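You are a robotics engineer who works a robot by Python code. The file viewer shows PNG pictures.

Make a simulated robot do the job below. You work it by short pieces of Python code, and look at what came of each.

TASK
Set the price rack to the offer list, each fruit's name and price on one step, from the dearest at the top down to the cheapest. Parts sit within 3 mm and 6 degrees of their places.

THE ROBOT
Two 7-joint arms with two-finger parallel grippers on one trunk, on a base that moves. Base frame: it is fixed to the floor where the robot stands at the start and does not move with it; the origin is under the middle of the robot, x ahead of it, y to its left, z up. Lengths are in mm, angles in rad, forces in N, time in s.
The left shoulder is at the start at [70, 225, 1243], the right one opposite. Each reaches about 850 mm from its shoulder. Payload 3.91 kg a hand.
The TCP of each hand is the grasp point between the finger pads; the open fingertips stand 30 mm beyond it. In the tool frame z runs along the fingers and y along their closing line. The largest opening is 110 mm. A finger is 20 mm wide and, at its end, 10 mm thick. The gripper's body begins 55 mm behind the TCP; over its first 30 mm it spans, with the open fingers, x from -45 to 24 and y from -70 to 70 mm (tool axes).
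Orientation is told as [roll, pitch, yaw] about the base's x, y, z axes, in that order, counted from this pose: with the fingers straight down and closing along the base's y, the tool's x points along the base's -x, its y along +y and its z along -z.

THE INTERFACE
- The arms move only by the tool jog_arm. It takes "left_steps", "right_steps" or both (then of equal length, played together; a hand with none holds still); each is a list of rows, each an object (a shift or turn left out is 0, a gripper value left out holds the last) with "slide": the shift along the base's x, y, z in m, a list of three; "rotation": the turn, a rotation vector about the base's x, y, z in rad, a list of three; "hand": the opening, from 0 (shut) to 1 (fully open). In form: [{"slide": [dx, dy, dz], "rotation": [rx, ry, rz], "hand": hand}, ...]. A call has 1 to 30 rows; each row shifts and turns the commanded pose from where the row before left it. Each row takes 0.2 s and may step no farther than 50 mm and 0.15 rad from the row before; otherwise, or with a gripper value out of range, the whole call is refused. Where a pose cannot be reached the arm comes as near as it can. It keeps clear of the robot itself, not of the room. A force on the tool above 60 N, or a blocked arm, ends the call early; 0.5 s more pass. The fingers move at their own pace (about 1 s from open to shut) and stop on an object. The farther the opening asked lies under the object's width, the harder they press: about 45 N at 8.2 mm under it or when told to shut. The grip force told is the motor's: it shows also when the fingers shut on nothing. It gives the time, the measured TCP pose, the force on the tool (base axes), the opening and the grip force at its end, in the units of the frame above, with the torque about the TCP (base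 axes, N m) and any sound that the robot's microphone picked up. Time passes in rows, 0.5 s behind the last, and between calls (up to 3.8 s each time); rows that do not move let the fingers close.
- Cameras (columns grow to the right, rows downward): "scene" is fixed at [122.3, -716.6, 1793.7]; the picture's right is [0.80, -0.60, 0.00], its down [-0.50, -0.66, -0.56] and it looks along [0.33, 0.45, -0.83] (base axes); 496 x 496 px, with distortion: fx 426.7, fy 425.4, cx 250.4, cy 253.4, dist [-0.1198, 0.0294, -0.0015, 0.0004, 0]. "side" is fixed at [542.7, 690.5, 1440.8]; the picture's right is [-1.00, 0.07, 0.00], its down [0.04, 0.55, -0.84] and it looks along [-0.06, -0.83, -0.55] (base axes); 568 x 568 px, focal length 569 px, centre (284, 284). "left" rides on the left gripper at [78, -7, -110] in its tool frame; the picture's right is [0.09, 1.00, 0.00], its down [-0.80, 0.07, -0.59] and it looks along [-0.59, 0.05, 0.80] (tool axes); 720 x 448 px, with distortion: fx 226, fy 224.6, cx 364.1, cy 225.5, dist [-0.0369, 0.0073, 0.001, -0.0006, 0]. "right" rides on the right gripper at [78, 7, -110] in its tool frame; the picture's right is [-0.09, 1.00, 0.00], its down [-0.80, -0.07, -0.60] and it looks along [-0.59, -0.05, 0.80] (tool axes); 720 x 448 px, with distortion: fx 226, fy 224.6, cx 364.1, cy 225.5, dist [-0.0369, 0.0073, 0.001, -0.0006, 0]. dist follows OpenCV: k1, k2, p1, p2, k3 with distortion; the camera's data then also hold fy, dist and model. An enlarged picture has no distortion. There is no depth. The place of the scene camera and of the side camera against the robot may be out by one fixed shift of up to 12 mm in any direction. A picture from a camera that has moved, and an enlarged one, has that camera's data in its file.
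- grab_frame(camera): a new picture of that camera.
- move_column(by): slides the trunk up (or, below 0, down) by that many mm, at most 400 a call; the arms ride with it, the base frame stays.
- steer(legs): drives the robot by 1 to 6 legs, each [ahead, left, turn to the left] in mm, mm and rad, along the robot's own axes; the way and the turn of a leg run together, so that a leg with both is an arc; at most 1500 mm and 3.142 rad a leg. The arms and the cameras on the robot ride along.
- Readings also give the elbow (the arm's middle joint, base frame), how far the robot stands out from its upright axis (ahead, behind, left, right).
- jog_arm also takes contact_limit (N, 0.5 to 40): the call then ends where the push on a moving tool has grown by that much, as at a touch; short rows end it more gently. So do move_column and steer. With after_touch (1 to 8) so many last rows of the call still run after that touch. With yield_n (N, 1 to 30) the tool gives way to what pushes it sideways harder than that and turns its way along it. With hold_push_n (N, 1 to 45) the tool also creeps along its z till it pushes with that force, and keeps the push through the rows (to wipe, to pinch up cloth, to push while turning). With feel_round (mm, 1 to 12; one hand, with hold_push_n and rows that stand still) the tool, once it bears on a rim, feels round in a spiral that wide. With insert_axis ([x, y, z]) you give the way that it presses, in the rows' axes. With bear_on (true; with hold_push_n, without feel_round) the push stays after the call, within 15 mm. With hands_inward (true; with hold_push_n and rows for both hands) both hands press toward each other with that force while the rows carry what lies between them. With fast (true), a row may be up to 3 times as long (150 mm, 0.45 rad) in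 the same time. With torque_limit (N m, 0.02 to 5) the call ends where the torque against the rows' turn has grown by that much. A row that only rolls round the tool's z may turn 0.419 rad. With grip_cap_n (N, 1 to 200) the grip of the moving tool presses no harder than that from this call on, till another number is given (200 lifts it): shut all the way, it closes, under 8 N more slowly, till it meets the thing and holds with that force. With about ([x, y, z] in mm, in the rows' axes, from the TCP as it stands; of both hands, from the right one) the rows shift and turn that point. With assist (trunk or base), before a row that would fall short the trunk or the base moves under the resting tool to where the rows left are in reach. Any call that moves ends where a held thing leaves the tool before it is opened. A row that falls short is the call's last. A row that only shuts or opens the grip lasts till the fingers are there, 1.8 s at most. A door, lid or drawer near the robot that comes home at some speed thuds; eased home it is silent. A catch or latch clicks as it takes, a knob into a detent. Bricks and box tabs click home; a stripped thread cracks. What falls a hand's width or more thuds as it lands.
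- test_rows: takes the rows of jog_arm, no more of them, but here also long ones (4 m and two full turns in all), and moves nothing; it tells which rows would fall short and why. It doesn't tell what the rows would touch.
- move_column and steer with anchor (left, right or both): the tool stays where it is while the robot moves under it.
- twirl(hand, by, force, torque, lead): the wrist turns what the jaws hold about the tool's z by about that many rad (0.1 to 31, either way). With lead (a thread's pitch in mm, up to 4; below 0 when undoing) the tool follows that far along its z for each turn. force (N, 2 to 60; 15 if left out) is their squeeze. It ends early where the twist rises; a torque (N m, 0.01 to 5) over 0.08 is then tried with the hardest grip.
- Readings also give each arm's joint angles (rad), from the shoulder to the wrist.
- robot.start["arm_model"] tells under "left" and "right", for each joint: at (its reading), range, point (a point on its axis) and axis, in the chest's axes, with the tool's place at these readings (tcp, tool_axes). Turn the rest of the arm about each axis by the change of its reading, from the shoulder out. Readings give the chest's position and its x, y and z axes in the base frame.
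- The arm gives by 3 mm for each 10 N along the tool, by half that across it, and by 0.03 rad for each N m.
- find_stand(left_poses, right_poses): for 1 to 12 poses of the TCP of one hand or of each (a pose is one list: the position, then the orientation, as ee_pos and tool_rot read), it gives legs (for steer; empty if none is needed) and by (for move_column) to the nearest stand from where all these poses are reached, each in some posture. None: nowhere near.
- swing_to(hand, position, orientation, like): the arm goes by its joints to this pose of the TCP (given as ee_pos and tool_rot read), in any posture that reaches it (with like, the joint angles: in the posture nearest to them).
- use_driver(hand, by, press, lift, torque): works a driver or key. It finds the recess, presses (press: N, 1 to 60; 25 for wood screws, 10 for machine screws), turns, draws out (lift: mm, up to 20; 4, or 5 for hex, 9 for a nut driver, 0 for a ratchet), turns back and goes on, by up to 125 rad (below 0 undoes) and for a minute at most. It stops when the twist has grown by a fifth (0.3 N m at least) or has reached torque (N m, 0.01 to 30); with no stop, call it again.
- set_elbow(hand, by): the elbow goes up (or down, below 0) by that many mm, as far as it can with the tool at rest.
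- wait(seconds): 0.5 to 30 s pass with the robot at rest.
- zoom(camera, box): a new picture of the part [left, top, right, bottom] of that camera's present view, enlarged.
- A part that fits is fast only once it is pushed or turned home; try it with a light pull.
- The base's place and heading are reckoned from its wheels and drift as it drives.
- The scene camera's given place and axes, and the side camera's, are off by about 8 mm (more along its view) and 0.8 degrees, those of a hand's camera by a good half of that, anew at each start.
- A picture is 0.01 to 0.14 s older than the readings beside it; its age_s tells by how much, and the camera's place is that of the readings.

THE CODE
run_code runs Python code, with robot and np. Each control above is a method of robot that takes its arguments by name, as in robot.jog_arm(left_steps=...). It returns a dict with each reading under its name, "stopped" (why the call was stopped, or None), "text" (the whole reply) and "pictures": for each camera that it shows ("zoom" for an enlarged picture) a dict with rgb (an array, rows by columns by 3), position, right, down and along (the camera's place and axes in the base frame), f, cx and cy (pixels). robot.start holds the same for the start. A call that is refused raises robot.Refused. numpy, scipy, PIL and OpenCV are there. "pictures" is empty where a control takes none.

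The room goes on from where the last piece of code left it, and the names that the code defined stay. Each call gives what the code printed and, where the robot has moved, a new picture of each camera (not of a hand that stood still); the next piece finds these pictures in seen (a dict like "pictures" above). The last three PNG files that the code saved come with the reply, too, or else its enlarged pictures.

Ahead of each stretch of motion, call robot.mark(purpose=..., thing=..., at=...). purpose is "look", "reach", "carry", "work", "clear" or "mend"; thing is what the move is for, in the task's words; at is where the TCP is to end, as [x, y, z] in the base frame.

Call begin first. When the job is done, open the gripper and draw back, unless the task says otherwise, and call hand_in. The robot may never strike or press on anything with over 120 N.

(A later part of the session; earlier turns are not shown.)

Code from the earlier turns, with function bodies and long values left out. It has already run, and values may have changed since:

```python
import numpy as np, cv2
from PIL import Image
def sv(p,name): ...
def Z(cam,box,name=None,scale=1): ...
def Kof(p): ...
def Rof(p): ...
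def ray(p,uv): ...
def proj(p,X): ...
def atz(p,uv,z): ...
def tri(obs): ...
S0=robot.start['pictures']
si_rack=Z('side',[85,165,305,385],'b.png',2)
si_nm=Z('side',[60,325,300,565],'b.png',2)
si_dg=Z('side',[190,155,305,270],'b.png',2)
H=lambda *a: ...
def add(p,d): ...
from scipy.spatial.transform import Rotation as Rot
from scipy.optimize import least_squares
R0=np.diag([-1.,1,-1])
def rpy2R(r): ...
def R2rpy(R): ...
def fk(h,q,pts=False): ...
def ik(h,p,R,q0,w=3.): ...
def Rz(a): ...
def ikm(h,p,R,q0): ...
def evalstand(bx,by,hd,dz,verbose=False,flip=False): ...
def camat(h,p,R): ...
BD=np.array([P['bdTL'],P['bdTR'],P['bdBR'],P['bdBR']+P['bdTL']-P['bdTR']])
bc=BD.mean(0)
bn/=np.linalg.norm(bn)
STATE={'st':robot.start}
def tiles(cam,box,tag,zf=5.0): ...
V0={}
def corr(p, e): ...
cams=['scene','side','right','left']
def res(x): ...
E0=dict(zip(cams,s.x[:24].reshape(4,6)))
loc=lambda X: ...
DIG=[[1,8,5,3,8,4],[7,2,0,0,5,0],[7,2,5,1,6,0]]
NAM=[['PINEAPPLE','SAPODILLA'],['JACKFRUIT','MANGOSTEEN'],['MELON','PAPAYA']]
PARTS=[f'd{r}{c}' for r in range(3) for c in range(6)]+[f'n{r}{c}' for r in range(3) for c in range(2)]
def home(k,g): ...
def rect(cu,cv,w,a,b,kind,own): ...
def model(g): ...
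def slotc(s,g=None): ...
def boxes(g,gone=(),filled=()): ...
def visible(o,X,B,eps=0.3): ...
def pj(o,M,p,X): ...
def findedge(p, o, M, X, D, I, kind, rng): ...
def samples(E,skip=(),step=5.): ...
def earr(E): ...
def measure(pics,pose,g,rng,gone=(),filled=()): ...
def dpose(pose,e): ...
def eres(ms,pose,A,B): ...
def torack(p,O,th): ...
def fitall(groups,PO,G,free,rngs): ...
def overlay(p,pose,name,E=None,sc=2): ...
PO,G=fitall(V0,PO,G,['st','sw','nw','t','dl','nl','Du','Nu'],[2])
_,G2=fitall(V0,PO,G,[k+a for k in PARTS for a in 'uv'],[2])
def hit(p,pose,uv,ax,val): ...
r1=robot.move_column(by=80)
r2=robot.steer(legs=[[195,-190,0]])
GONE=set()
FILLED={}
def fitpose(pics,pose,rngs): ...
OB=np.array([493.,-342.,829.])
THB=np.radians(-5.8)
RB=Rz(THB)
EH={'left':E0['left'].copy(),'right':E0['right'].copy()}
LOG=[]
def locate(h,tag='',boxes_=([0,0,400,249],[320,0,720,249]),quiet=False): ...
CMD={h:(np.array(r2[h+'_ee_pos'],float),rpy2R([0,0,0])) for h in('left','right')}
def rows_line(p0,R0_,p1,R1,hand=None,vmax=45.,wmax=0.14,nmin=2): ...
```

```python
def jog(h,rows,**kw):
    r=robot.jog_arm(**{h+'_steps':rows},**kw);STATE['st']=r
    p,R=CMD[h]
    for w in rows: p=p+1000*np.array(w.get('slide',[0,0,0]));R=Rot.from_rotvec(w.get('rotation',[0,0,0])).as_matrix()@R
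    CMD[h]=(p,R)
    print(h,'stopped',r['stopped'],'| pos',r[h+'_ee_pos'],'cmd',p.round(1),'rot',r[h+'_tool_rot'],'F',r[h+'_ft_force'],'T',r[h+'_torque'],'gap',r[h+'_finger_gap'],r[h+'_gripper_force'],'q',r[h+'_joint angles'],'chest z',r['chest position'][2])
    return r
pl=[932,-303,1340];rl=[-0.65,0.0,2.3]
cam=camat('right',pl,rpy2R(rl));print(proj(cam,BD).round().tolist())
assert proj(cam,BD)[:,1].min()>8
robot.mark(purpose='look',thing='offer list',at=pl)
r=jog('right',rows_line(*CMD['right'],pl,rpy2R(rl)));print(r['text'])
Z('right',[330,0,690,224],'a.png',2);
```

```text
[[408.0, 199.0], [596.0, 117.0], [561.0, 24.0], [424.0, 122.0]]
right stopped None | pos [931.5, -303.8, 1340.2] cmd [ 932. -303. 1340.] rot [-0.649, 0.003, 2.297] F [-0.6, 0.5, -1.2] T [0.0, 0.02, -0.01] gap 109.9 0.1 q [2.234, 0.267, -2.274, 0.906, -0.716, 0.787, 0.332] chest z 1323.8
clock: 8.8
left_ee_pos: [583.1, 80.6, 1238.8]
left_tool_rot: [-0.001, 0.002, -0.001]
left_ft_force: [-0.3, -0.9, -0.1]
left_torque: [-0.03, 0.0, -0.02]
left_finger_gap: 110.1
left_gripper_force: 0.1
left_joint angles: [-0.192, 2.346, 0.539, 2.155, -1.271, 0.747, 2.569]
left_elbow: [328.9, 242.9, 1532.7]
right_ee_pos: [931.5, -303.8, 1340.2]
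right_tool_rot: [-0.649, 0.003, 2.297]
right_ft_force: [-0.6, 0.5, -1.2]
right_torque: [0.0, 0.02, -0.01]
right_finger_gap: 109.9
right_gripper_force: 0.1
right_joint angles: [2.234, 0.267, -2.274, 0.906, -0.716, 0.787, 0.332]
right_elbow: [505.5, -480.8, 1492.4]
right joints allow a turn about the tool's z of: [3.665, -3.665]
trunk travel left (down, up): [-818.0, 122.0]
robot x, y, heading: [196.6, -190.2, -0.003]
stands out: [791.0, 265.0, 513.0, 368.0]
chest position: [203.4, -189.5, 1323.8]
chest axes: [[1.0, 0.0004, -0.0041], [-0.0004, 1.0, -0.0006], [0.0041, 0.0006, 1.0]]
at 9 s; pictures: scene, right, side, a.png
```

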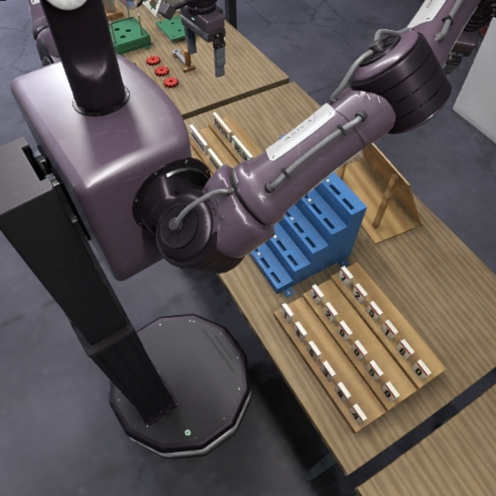

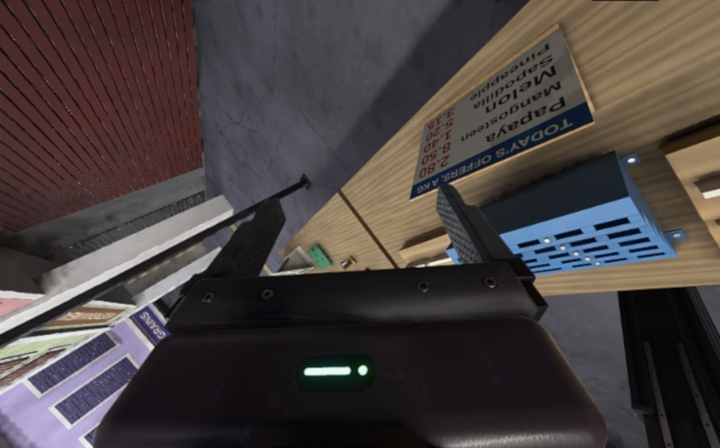

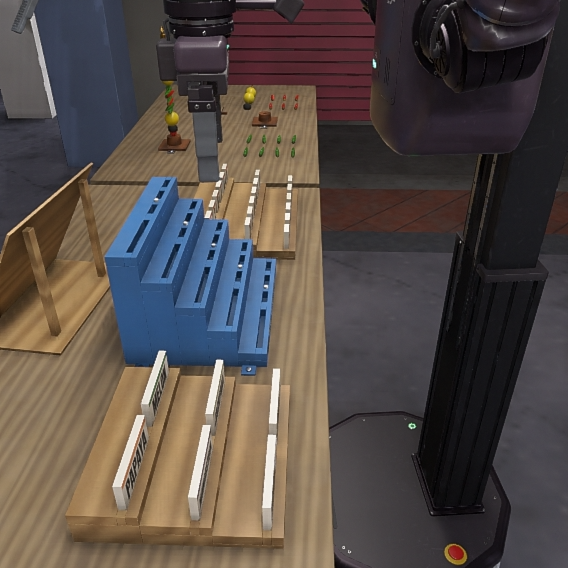

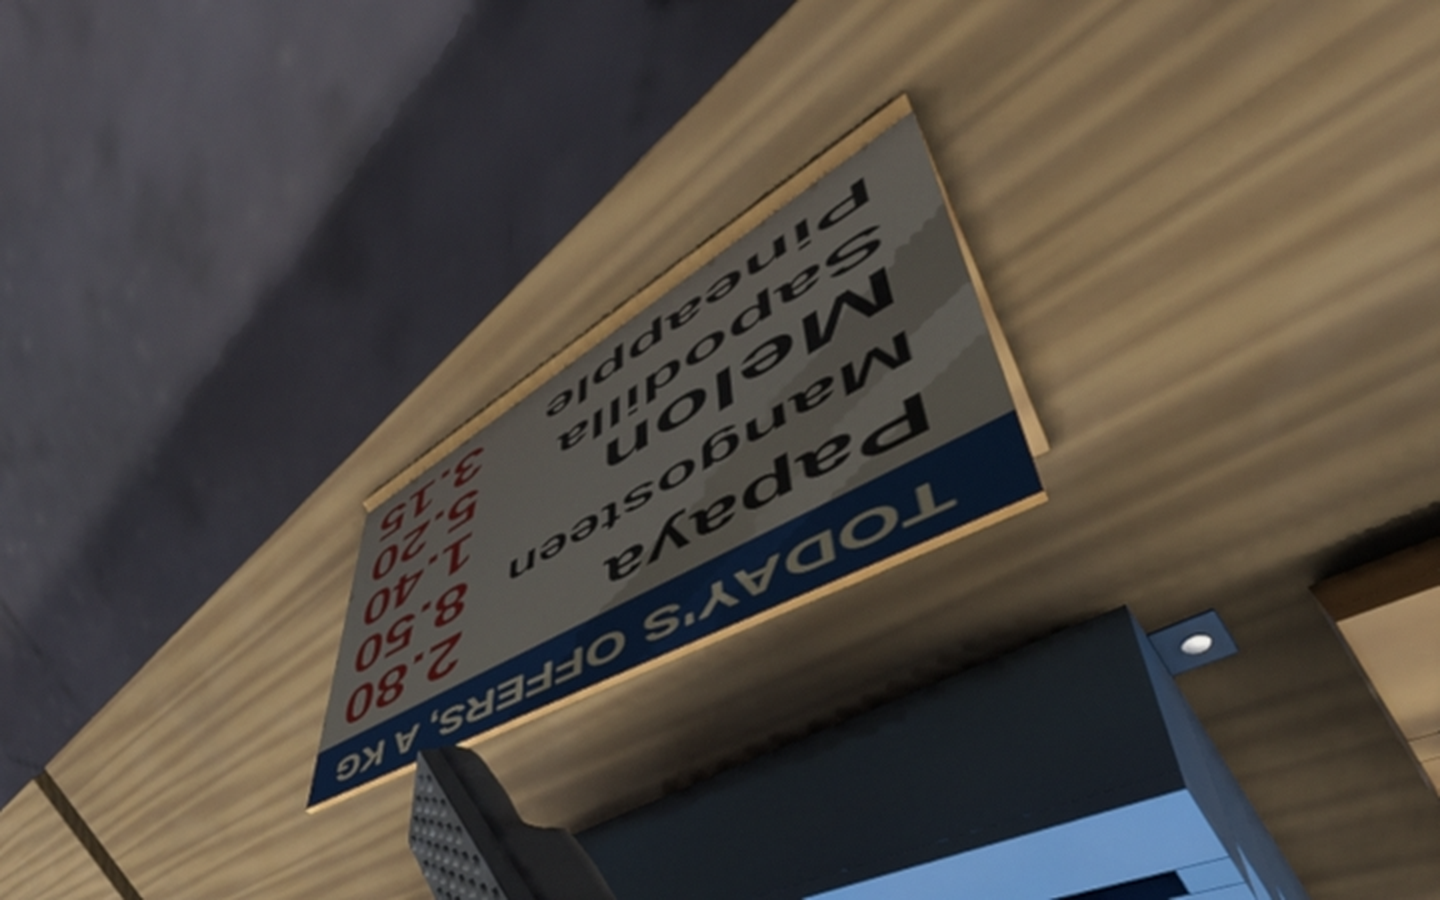

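```python
im=np.array(Image.open('a.png'))
Hm=cv2.getPerspectiveTransform(np.float32([[1044,491],[306,808],[368,511],[911,110]]),np.float32([[20,20],[620,20],[620,540],[20,540]]))
Image.fromarray(cv2.warpPerspective(im,Hm,(640,560))).save('list.png')
e=locate('right','look',boxes_=([440,120,720,294],));Rr=e['rep'][1].T@e['pose'][1];print(e['rep'][0]-Rr@e['pose'][0],Rot.from_matrix(Rr).as_euler('xyz',degrees=True))
overlay(e['pics'][1],e['pose'],'b.png')
rf=Z('right',[190,150,530,361],'c.png',2)
```

```text
right look (371, 0.18, 0.94) (439, 0.15, 0.96, [0.28, 0.2, 0.26, 0.39, 0.39, 0.35])
[ 488.11 -335.83  833.88] [ 0.02  0.21 -5.53]
at 9 s; pictures: list.png, b.png, c.png
```

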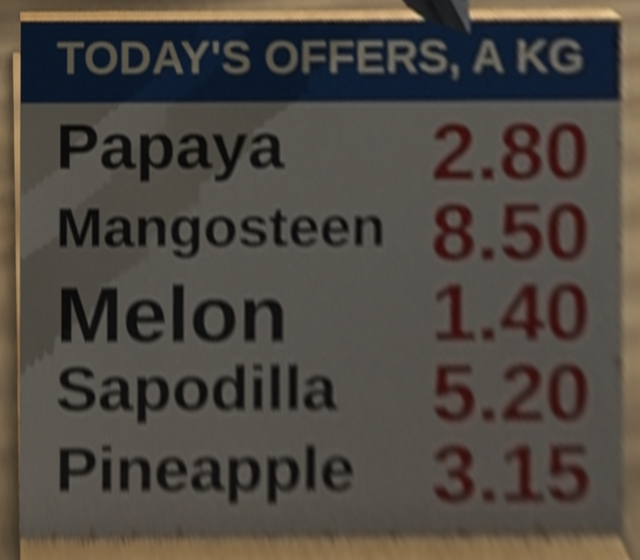

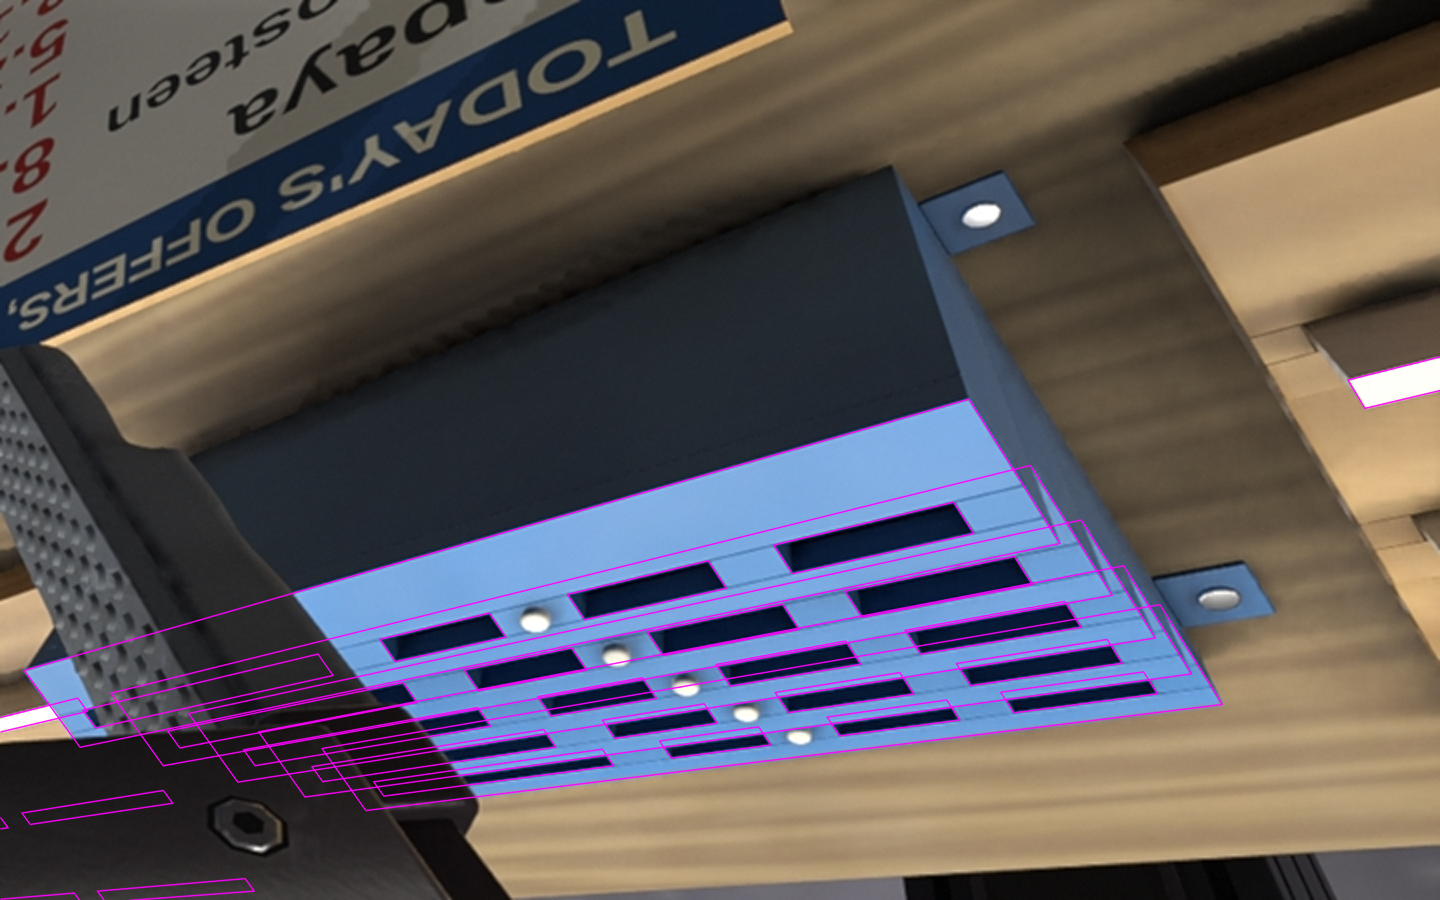

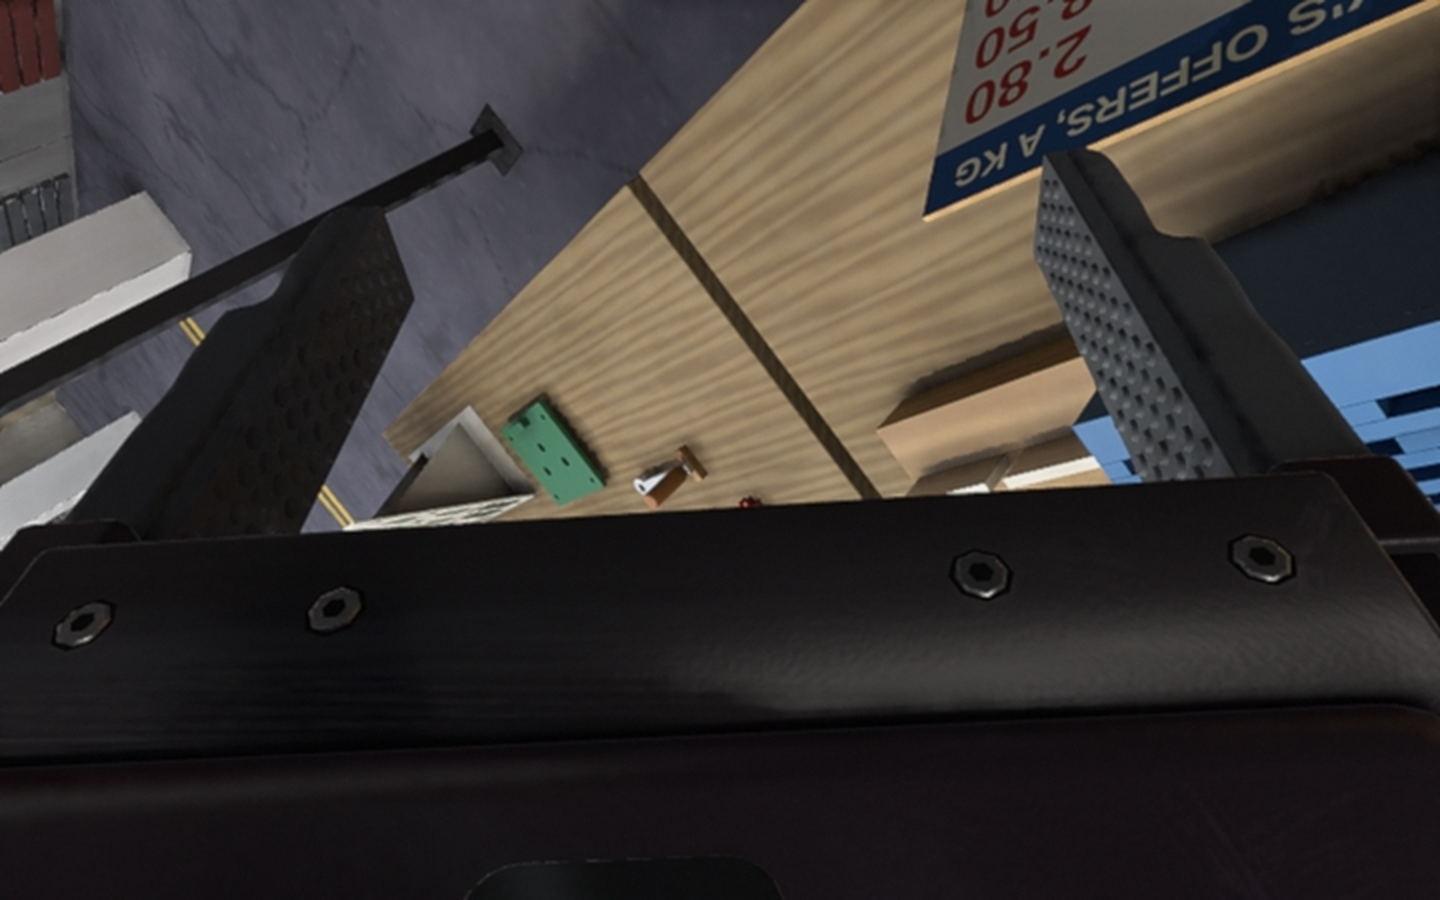

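```python
PLAN=[('n11','s4cn'),('d01','s4c1'),('d22','s4c2'),('d25','s4c3'),
      ('n01','s3cn'),('d14','s3c1'),('d21','s3c2'),('d12','s3c3'),
      ('n00','s2cn'),('d03','s2c1'),('d23','s2c2'),('d02','s2c3'),
      ('n21','s1cn'),('d11','s1c1'),('d04','s1c2'),('d15','s1c3'),
      ('n20','s0cn'),('d00','s0c1'),('d05','s0c2'),('d13','s0c3')]
lab=lambda k:(f"digit {DIG[int(k[1])][int(k[2])]}" if k[0]=='d' else f"name {NAM[int(k[1])][int(k[2])]}")
print([lab(k) for k,s in PLAN],len({k for k,s in PLAN}))
lf=Z('left',[190,150,530,361],'c.png',2)
def orth(M):
    U,_,Vt=np.linalg.svd(M);return U@Vt
# nominal mounts from mirrored start readings
Sy=np.diag([1,-1,1.]);Sx=np.diag([-1,1,1.])
for h in('left','right'): print(h,Rof(S0[h])@R0*100)
print(Rof(seen['right'])@CMD['right'][1]*100, CMD['right'][1].T@(seen['right']['position']-CMD['right'][0]))
cch=np.array([203.,-190.3,1323.7])
RT={'right':rpy2R([0,0,np.pi/2]),'left':rpy2R([0,0,-np.pi/2])}
q0=np.array(r['left_joint angles'])
tgt=OB+RB@(home('n11',G)+[0,0,180])
q1,e_,mar=ikm('left',tgt-cch,RB@RT['left'],np.array([1.7,0.9,-2.0,1.8,-1.0,0.1,1.0]));print(tgt,q1,e_)
for a in np.linspace(0,1,9):
    p_,R_,o_=fk('left',q0+(q1-q0)*a,True);print(p_+cch,R_[:,2],o_[3]+cch)
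print(robot.test_rows(left_steps=rows_line(*CMD['left'],tgt,RB@RT['left'])+rows_line(tgt,R0,OB+RB@(slotc('s4cn')+[0,0,70]),R0,vmax=60)+[dict(slide=(RB@[-.192,0,-.2]).tolist())])['text'])
```

```text
['name MANGOSTEEN', 'digit 8', 'digit 5', 'digit 0', 'name SAPODILLA', 'digit 5', 'digit 2', 'digit 0', 'name PINEAPPLE', 'digit 3', 'digit 1', 'digit 5', 'name PAPAYA', 'digit 2', 'digit 8', 'digit 0', 'name MELON', 'digit 1', 'digit 4', 'digit 0'] 20
left [[  8.8   99.61   0.01]
 [-80.17   7.08 -59.35]
 [-59.12   5.22  80.48]]
right [[ -8.64  99.62  -0.08]
 [-80.24  -7.   -59.26]
 [-59.05  -5.05  80.55]]
[[ -8.74  99.62   0.09]
 [-80.2   -6.98 -59.34]
 [-59.1   -5.26  80.5 ]] [  76.11    8.19 -111.11]
[ 615.27  218.51 1058.  ] [ 2.18  1.31 -2.3   1.84 -1.41  0.11  0.38] 0.06931256883244748
[ 578.93   79.04 1242.82] [ 0.01  0.   -1.  ] [ 326.2   240.8  1534.68]
[ 580.16  160.94 1249.51] [ 0.12 -0.05 -0.99] [ 268.3   271.07 1509.  ]
[ 569.71  217.06 1229.61] [ 0.19 -0.13 -0.97] [ 229.45  296.27 1465.67]
[ 563.75  240.55 1189.39] [ 0.22 -0.22 -0.95] [ 214.63  315.34 1415.01]
[ 568.58  234.62 1142.8 ] [ 0.21 -0.3  -0.93] [ 223.68  327.81 1368.48]
[ 580.94  211.78 1101.92] [ 0.16 -0.34 -0.93] [ 251.4   333.77 1336.12]
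[ 594.66  190.23 1072.4 ] [ 0.09 -0.31 -0.95] [ 288.85  333.82 1324.48]
[ 606.43  188.28 1056.33] [ 0.03 -0.2  -0.98] [ 325.4   328.88 1335.47]
[ 615.31  218.5  1057.95] [ 0. -0. -1.] [ 350.9   319.96 1366.32]
left hand would fall short: row 18, 19, 20, 21 (row 18: joint 1, 2 at its end (1 is at the shoulder); short by 11.0 mm and 0.0 rad; another posture of the arm reaches the last pose; with assist the robot looks for a place from which the rows are in reach)
at 9 s; pictures: scene, side, c.png
```

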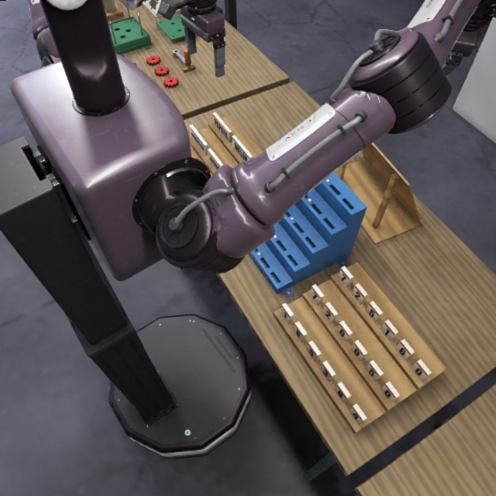

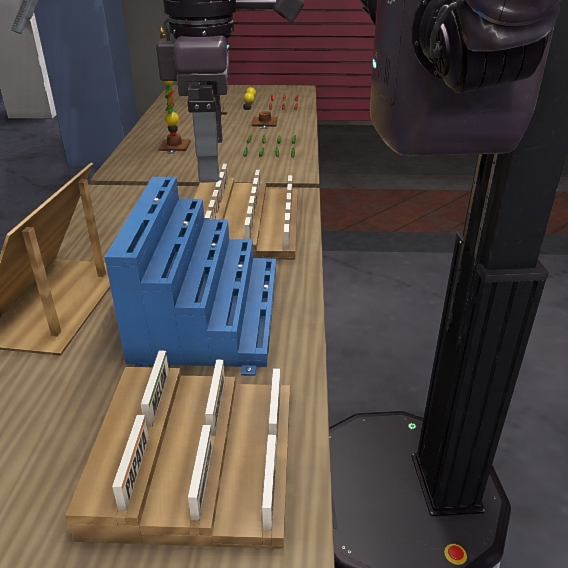

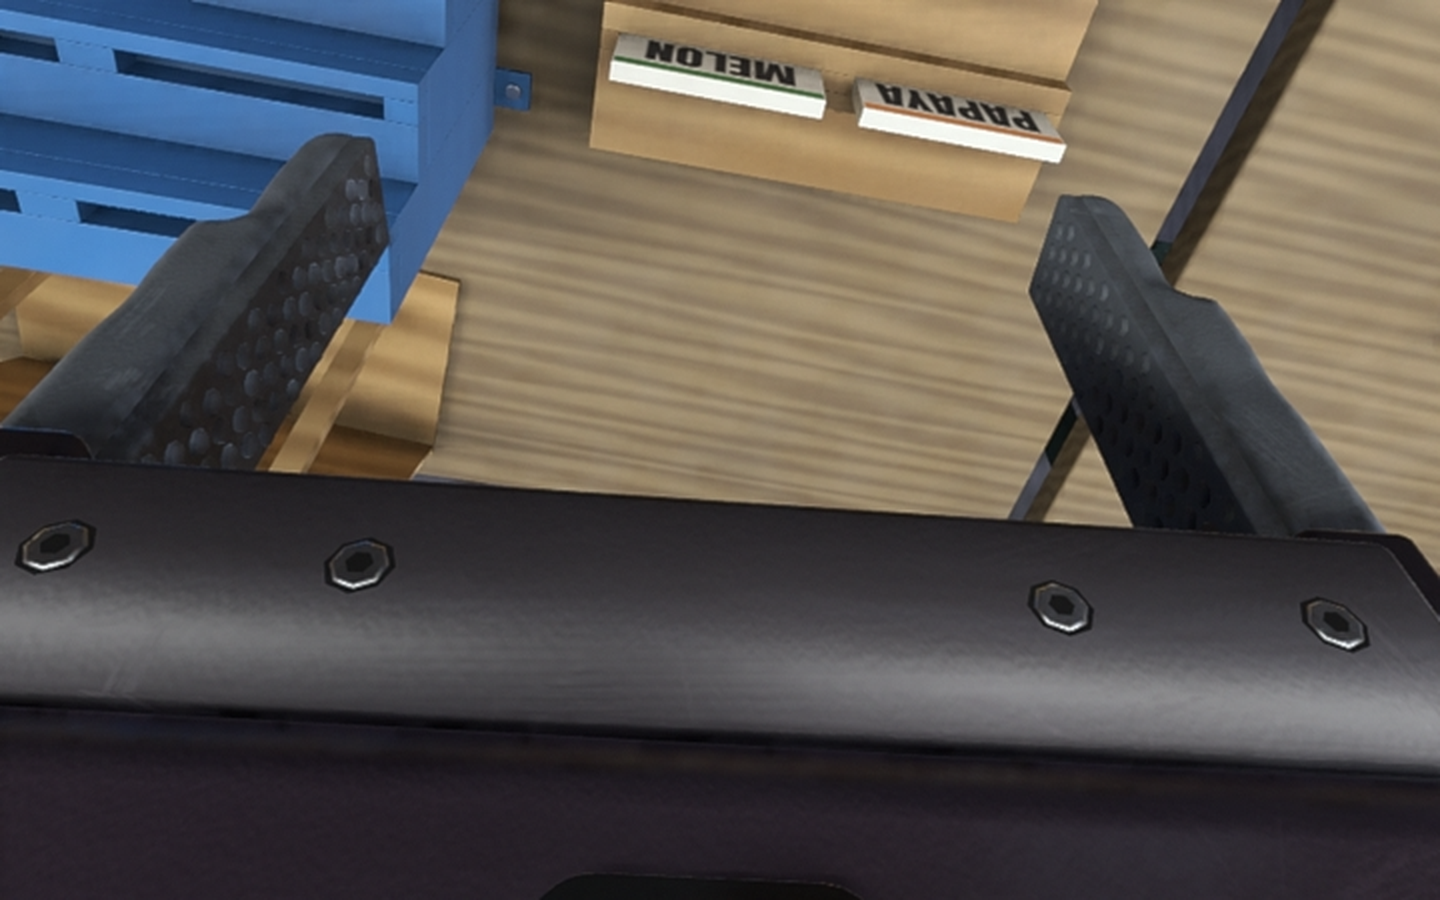

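```python
MN={}
for h,sg in(('left',-1),('right',1)):
    a=np.radians(5.01)*sg;al=np.array([-0.5932*np.cos(a),-0.5932*np.sin(a),0.80505]);al/=np.linalg.norm(al);ri=np.array([-np.sin(a),np.cos(a),0])
    MN[h]=(np.array([78,6.85*sg,-110.]),np.array([ri,np.cross(al,ri),al]))
def tool_from(pose,mount):
    R=orth(pose[1]).T@mount[1];return pose[0]-R@mount[0],R
PRE=[dict(h=h,pose=PO[h],rep=(V0[h][0]['position'],Rof(V0[h][0]))) for h in('left','right')]
FP={'right':(rf,[(383,208),(414,298),(1044,155),(1034,250)],[(83,625),(335,609),(981,573),(1262,559)]),
    'left':(lf,[(373,139),(388,238),(1059,196),(1029,288)],[(55,546),(359,564),(1061,607),(1335,623)])}
EXTRA=[]
def calib(pr=True):
    global MT,OB,THB,RB,EH
    def f(x):
        mt={'left':dpose(MN['left'],x[:6]),'right':dpose(MN['right'],x[6:12])};r=list(x[:12]/np.tile([3,3,3,5,5,5],2))
        O=np.array([493,-342,829])+x[12:15];th=np.radians(-5.8)+x[15]/1000
        Op=O+[x[16],x[17],0];thp=th+x[18]/1000
        for e in LOG+PRE:
            o,t_=(O,th) if 'tag' in e else (Op,thp)
            p1,R1=tool_from(e['pose'],mt[e['h']]);p2,R2=tool_from(e['rep'],MN[e['h']])
            r+=list((o+Rz(t_)@p1-p2)/0.7)+list(Rot.from_matrix(Rz(t_)@R1@R2.T).as_rotvec()/0.0015)
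        hw,tz,sx,sz,ya,yb=x[19:25]+[10,30,20,-58,28,52]
        for h,(p,a,b) in FP.items():
            X=np.array([[hw,-55,tz],[-hw,-55,tz],[hw,55,tz],[-hw,55,tz],[sx,-yb,sz],[sx,-ya,sz],[sx,ya,sz],[sx,yb,sz]])
            r+=list(((pj(*mt[h],p,X)[0]-np.array(a+b)/2)/0.5).ravel())
        for fn in EXTRA: r+=list(fn(mt))
        return np.r_[r,x[19]/0.5,x[20]/0.5]
    s=least_squares(f,np.zeros(25));x=s.x
    MT={'left':dpose(MN['left'],x[:6]),'right':dpose(MN['right'],x[6:12])};EH={'left':x[:6],'right':x[6:12]}
    OB=np.array([493,-342,829])+x[12:15];THB=np.radians(-5.8)+x[15]/1000;RB=Rz(THB)
    if pr: print(x,'\nsd',np.sqrt(np.diag(np.linalg.inv(s.jac.T@s.jac))),'\n',OB,np.degrees(THB));n=6*len(LOG+PRE);print(s.fun[12:12+n].reshape(-1,6)*[.7,.7,.7,1.5,1.5,1.5],s.fun[12+n:])
calib()
```

```text
[  3.58  -0.99   4.94 -10.36   2.9    3.15   4.67  -3.25  -0.11  -5.22   4.09  -1.05  -2.19   3.13  -1.24  -0.24   0.    -0.97   0.14  -0.9   -0.29
   3.21  -5.45  -3.39  -7.15] 
sd [0.09 0.3  0.4  0.88 0.79 0.71 0.17 0.3  0.4  0.78 0.9  0.7  0.44 0.47 0.56 0.96 0.78 0.69 1.25 0.07 0.46 0.55 0.64 0.24 0.44] 
 [ 490.81 -338.87  827.76] -5.813949694257825
[[-1.18  0.63  0.87 -0.25  1.58 -1.05]
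 [ 0.48  0.61 -1.31  0.98  2.14 -0.33]
 [ 0.7  -1.24 -0.14 -0.51 -0.35  0.95]
 [-0.22  0.02  0.41 -0.81  0.39  0.17]
 [ 0.22 -0.02  0.17 -1.9  -2.55 -0.58]] [-0.38  0.23  0.31 -1.18  0.39  0.   -0.47  0.46  0.14 -0.81 -0.17  1.09  0.04  0.9  -0.05 -0.83  0.43  0.27  0.46  0.82 -0.1  -0.39 -0.4   0.22
 -0.06 -0.24 -0.05  0.14 -0.22 -0.42  0.08  0.17 -1.8  -0.57]
at 9 s; pictures: none, as the robot has not moved
```

```python
def rounded(pts,rad):
    pts=[np.array(p,float) for p in pts];out=[pts[0]];rad=np.broadcast_to(rad,max(len(pts)-2,0))
    for i in range(1,len(pts)-1):
        a,b,c=pts[i-1:i+2];la,lc=np.linalg.norm(a-b),np.linalg.norm(c-b)
        ra=min(rad[i-1],la*(1 if i==1 else .5));rc=min(rad[i-1],lc*(1 if i==len(pts)-2 else .5))
        if min(la,lc)<1e-6 or rad[i-1]==0: out.append(b);continue
        s,e=b+(a-b)/la*ra,b+(c-b)/lc*rc
        out+=[(1-t)**2*s+2*t*(1-t)*b+t*t*e for t in np.linspace(0,1,12)]
    return np.array(out+[pts[-1]])
def sample_path(C,v0=15.,v1=8.,vmax=42.,acc=12.,nmin=2):
    s=np.r_[0,np.cumsum(np.linalg.norm(np.diff(C,axis=0),axis=1))];L=s[-1]
    for n in range(nmin,31):
        i=np.arange(n);w=np.minimum(vmax,np.minimum(v0+acc*i,v1+acc*(n-1-i)))
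        if w.sum()>=L: break
    f=np.r_[0,np.cumsum(w)]/w.sum()
    return np.array([np.interp(f*L,s,C[:,k]) for k in range(3)]).T,f
def mkrows(Ps,f,rv=np.zeros(3),hand=None):
    return [dict(slide=((Ps[i+1]-Ps[i])/1000).tolist(),rotation=(rv*(f[i+1]-f[i])).tolist(),**({} if hand is None else {'hand':hand})) for i in range(len(Ps)-1)]
Bs=lambda X:OB+RB@np.array(X,float)
OPEN=24/110
h='right';tg=Bs(home('d01',G)+[0,0,48]);p0,Rc=CMD[h]
C=rounded([p0,tg+[0,0,90],tg],90);Ps,f=sample_path(C,vmax=45)
rows=mkrows(Ps,f,Rot.from_matrix(RB@RT[h]@Rc.T).as_rotvec(),OPEN)
tx=robot.test_rows(right_steps=rows)['text'];print(len(rows),tx);assert 'every row' in tx
robot.mark(purpose='reach',thing='price digit 8',at=tg.tolist());r=jog(h,rows)
h='left';tg=Bs(home('n11',G)+[0,0,120])
q1,e_,mar=ikm('left',tg-cch,RB@RT['left'],np.array([1.7,1.1,-2.0,1.8,-1.0,0.1,0.5]));print(q1,e_)
robot.mark(purpose='reach',thing='name MANGOSTEEN',at=Bs(home('n11',G)+[0,0,8]).tolist())
r=robot.swing_to(hand='left',position=tg.tolist(),orientation=R2rpy(RB@RT[h]).tolist(),like=q1.tolist());STATE['st']=r;print(r['text']);CMD[h]=(tg,RB@RT[h])
def report(e):
    h=e['h'];p,R=tool_from(e['pose'],MT[h]);p2,R2=tool_from(e['rep'],MN[h]);pc,Rc=e['cmd']
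    print(h,e['tag'],'vis',p,'rot',Rot.from_matrix(R@RT[h].T).as_rotvec()*1000,'| vis-cmd',p-RB.T@(pc-OB),Rot.from_matrix(R@(RB.T@Rc).T).as_rotvec()*1000,'| rep-cmd',RB.T@(p2-pc),RB.T@Rot.from_matrix(R2@Rc.T).as_rotvec()*1000)
for h in('left','right'): report(locate(h,'hover'))
```

```text
19 every row is in reach
right stopped None | pos [455.1, -469.4, 909.8] cmd [ 457.6 -467.2  909.8] rot [0.001, 0.0, 1.472] F [0.2, 0.6, 0.4] T [0.0, 0.0, 0.03] gap 24.2 0.1 q [1.473, 1.354, -2.155, 2.316, -1.045, -0.461, 0.944] chest z 1323.2
[ 1.97  1.31 -2.25  1.8  -1.26  0.03  0.36] 0.03507329528544989
clock: 19.2
left_ee_pos: [612.7, 221.5, 995.4]
left_tool_rot: [0.002, -0.001, -1.668]
left_ft_force: [0.4, -0.3, 0.3]
left_torque: [-0.01, -0.02, 0.03]
left_finger_gap: 110.1
left_gripper_force: 0.1
left_joint angles: [1.899, 1.333, -2.154, 1.808, -1.292, 0.012, 0.354]
left_elbow: [353.7, 322.7, 1339.4]
right_ee_pos: [455.9, -468.7, 910.8]
right_tool_rot: [0.001, 0.0, 1.472]
right_ft_force: [0.2, -0.2, -0.3]
right_torque: [0.01, -0.01, -0.01]
right_finger_gap: 24.2
right_gripper_force: 0.0
right_joint angles: [1.449, 1.36, -2.124, 2.32, -1.056, -0.461, 0.946]
right_elbow: [344.8, -704.6, 1300.7]
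trunk travel left (down, up): [-818.0, 122.0]
robot x, y, heading: [196.6, -190.1, -0.003]
stands out: [486.0, 265.0, 582.0, 586.0]
chest position: [201.0, -190.1, 1322.2]
chest axes: [[1.0, 0.0004, -0.0029], [-0.0004, 1.0, -0.0004], [0.0029, 0.0004, 1.0]]
left hover (246, 0.06, 1.0) (258, 0.08, 1.0, [0.34, 0.41, 0.16, 1.68, 1.16, 0.85])
left hover vis [ 63.18 573.58 168.14] rot [-3.79 -3.62  3.55] | vis-cmd [-1.82  3.58 -0.86] [-3.79 -3.62  3.55] | rep-cmd [-0.52 -0.08 -0.82] [-5.47 -1.78  3.08]
right hover (180, 0.14, 0.91) (184, 0.14, 1.0, [0.13, 0.24, 0.13, 1.34, 0.77, 0.59])
right hover vis [ -23.1  -131.17   82.25] rot [ 2.05 -0.53  0.18] | vis-cmd [-3.1  -0.17  0.25] [ 2.05 -0.53  0.18] | rep-cmd [-2.44 -0.14 -0.57] [ 1.22  0.73 -0.7 ]
at 19 s; pictures: scene, right, left, side, 095_zoom.png, 096_zoom.png, 097_zoom.png
```

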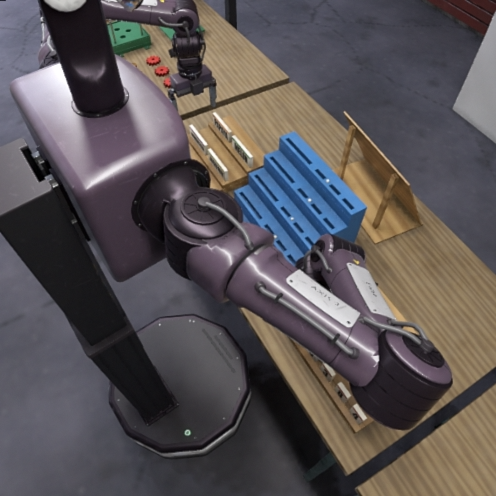

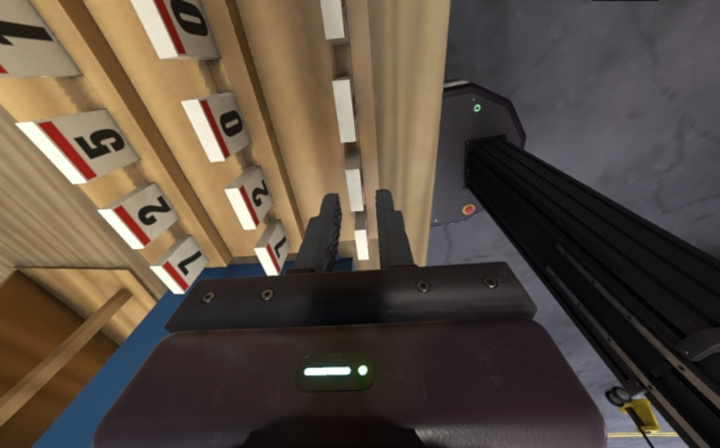

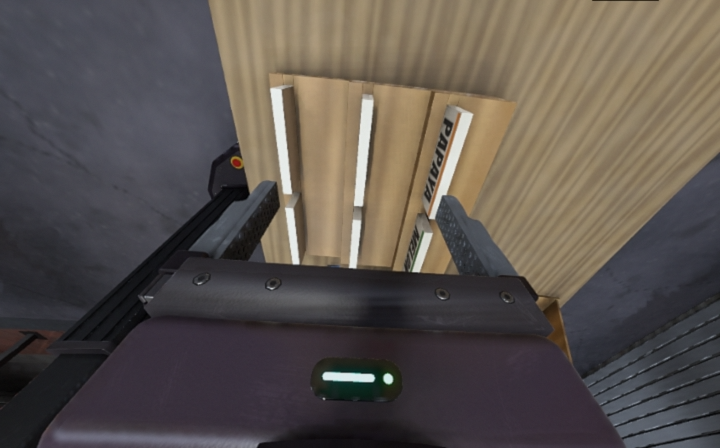

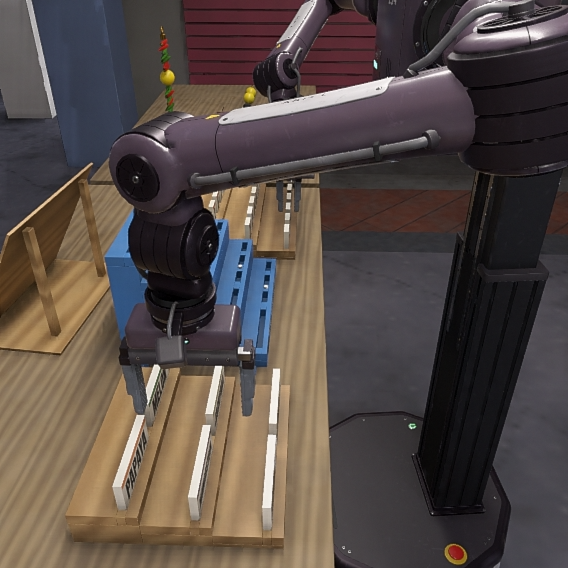

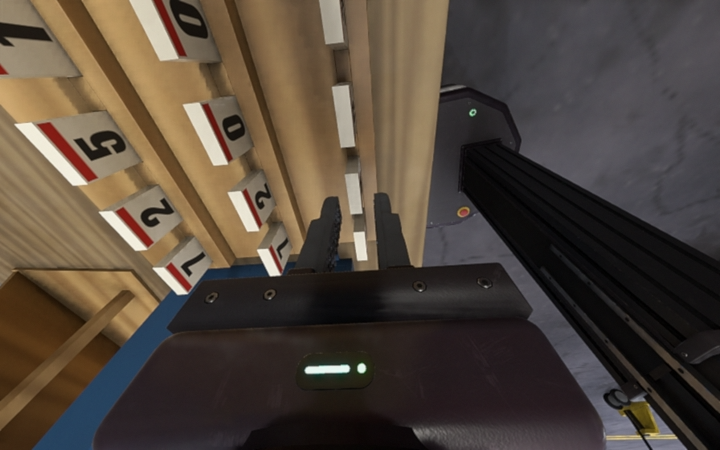

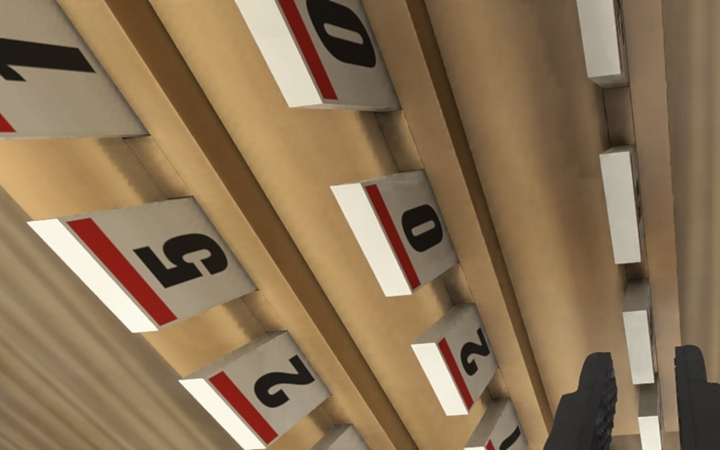

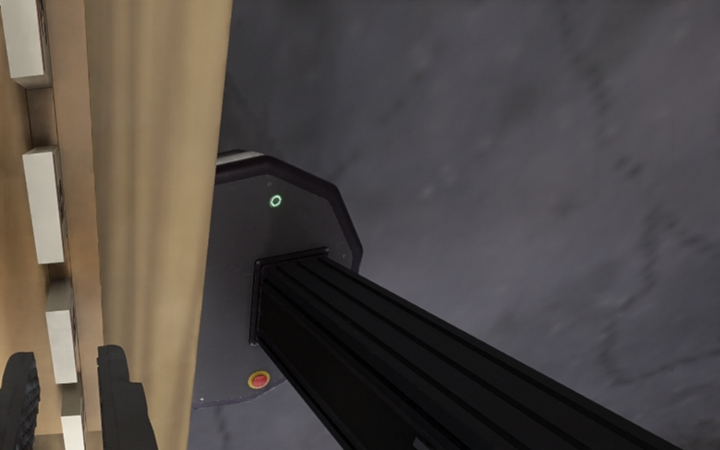

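```python
def finger_edges(p,R,gap):
    E=[]
    for sg in(-1,1):
        y=sg*gap/2;c_=[(10,y,-10),(10,y,30),(-10,y,30),(-10,y,-10)]
        for a,b in zip(c_[:-1],c_[1:]): E.append((p+R@np.array(a),p+R@np.array(b)))
    return E
eL,eR=LOG[-2:]
pL,RL=tool_from(eL['pose'],MT['left']);pR,RR_=tool_from(eR['pose'],MT['right'])
def zat(cam,X,size,pose=None):
    pose=pose or PO[cam];d=dict(S0[cam]);d['position']=pose[0];d['right'],d['down'],d['along']=pose[1];u,v=proj(d,X)[0]
    Hh,W=S0[cam]['rgb'].shape[:2];w=size;hh=size*Hh/W;l=int(np.clip(u-w/2,0,W-w));t=int(np.clip(v-hh/2,0,Hh-hh));return Z(cam,[l,t,int(l+w),int(t+hh)])
def ovl(p,pose,E,sc=1):
    overlay(p,pose,'/tmp/_o.bmp',E,sc);return np.array(Image.open('/tmp/_o.bmp'))
EL=finger_edges(pL,RL,110.1);ER=finger_edges(pR,RR_,24.2)
sl1=zat('side',pL+RL@[0,-55,20],48);sl2=zat('side',pL+RL@[0,55,20],48);sr1=zat('side',pR+RR_@[0,0,20],48);scl=zat('scene',pL+RL@[0,0,20],64)
Image.fromarray(np.hstack([ovl(sl2,PO['side'],EL),ovl(sl1,PO['side'],EL),ovl(sr1,PO['side'],ER)])).save('a.png')
overlay(scl,PO['scene'],'b.png',EL)
rz=zat('right',pR+RR_@[0,0,20],120,eR['pose']);overlay(rz,eR['pose'],'c.png',ER+model(G))
```

```text
at 19 s; pictures: a.png, b.png, c.png
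```

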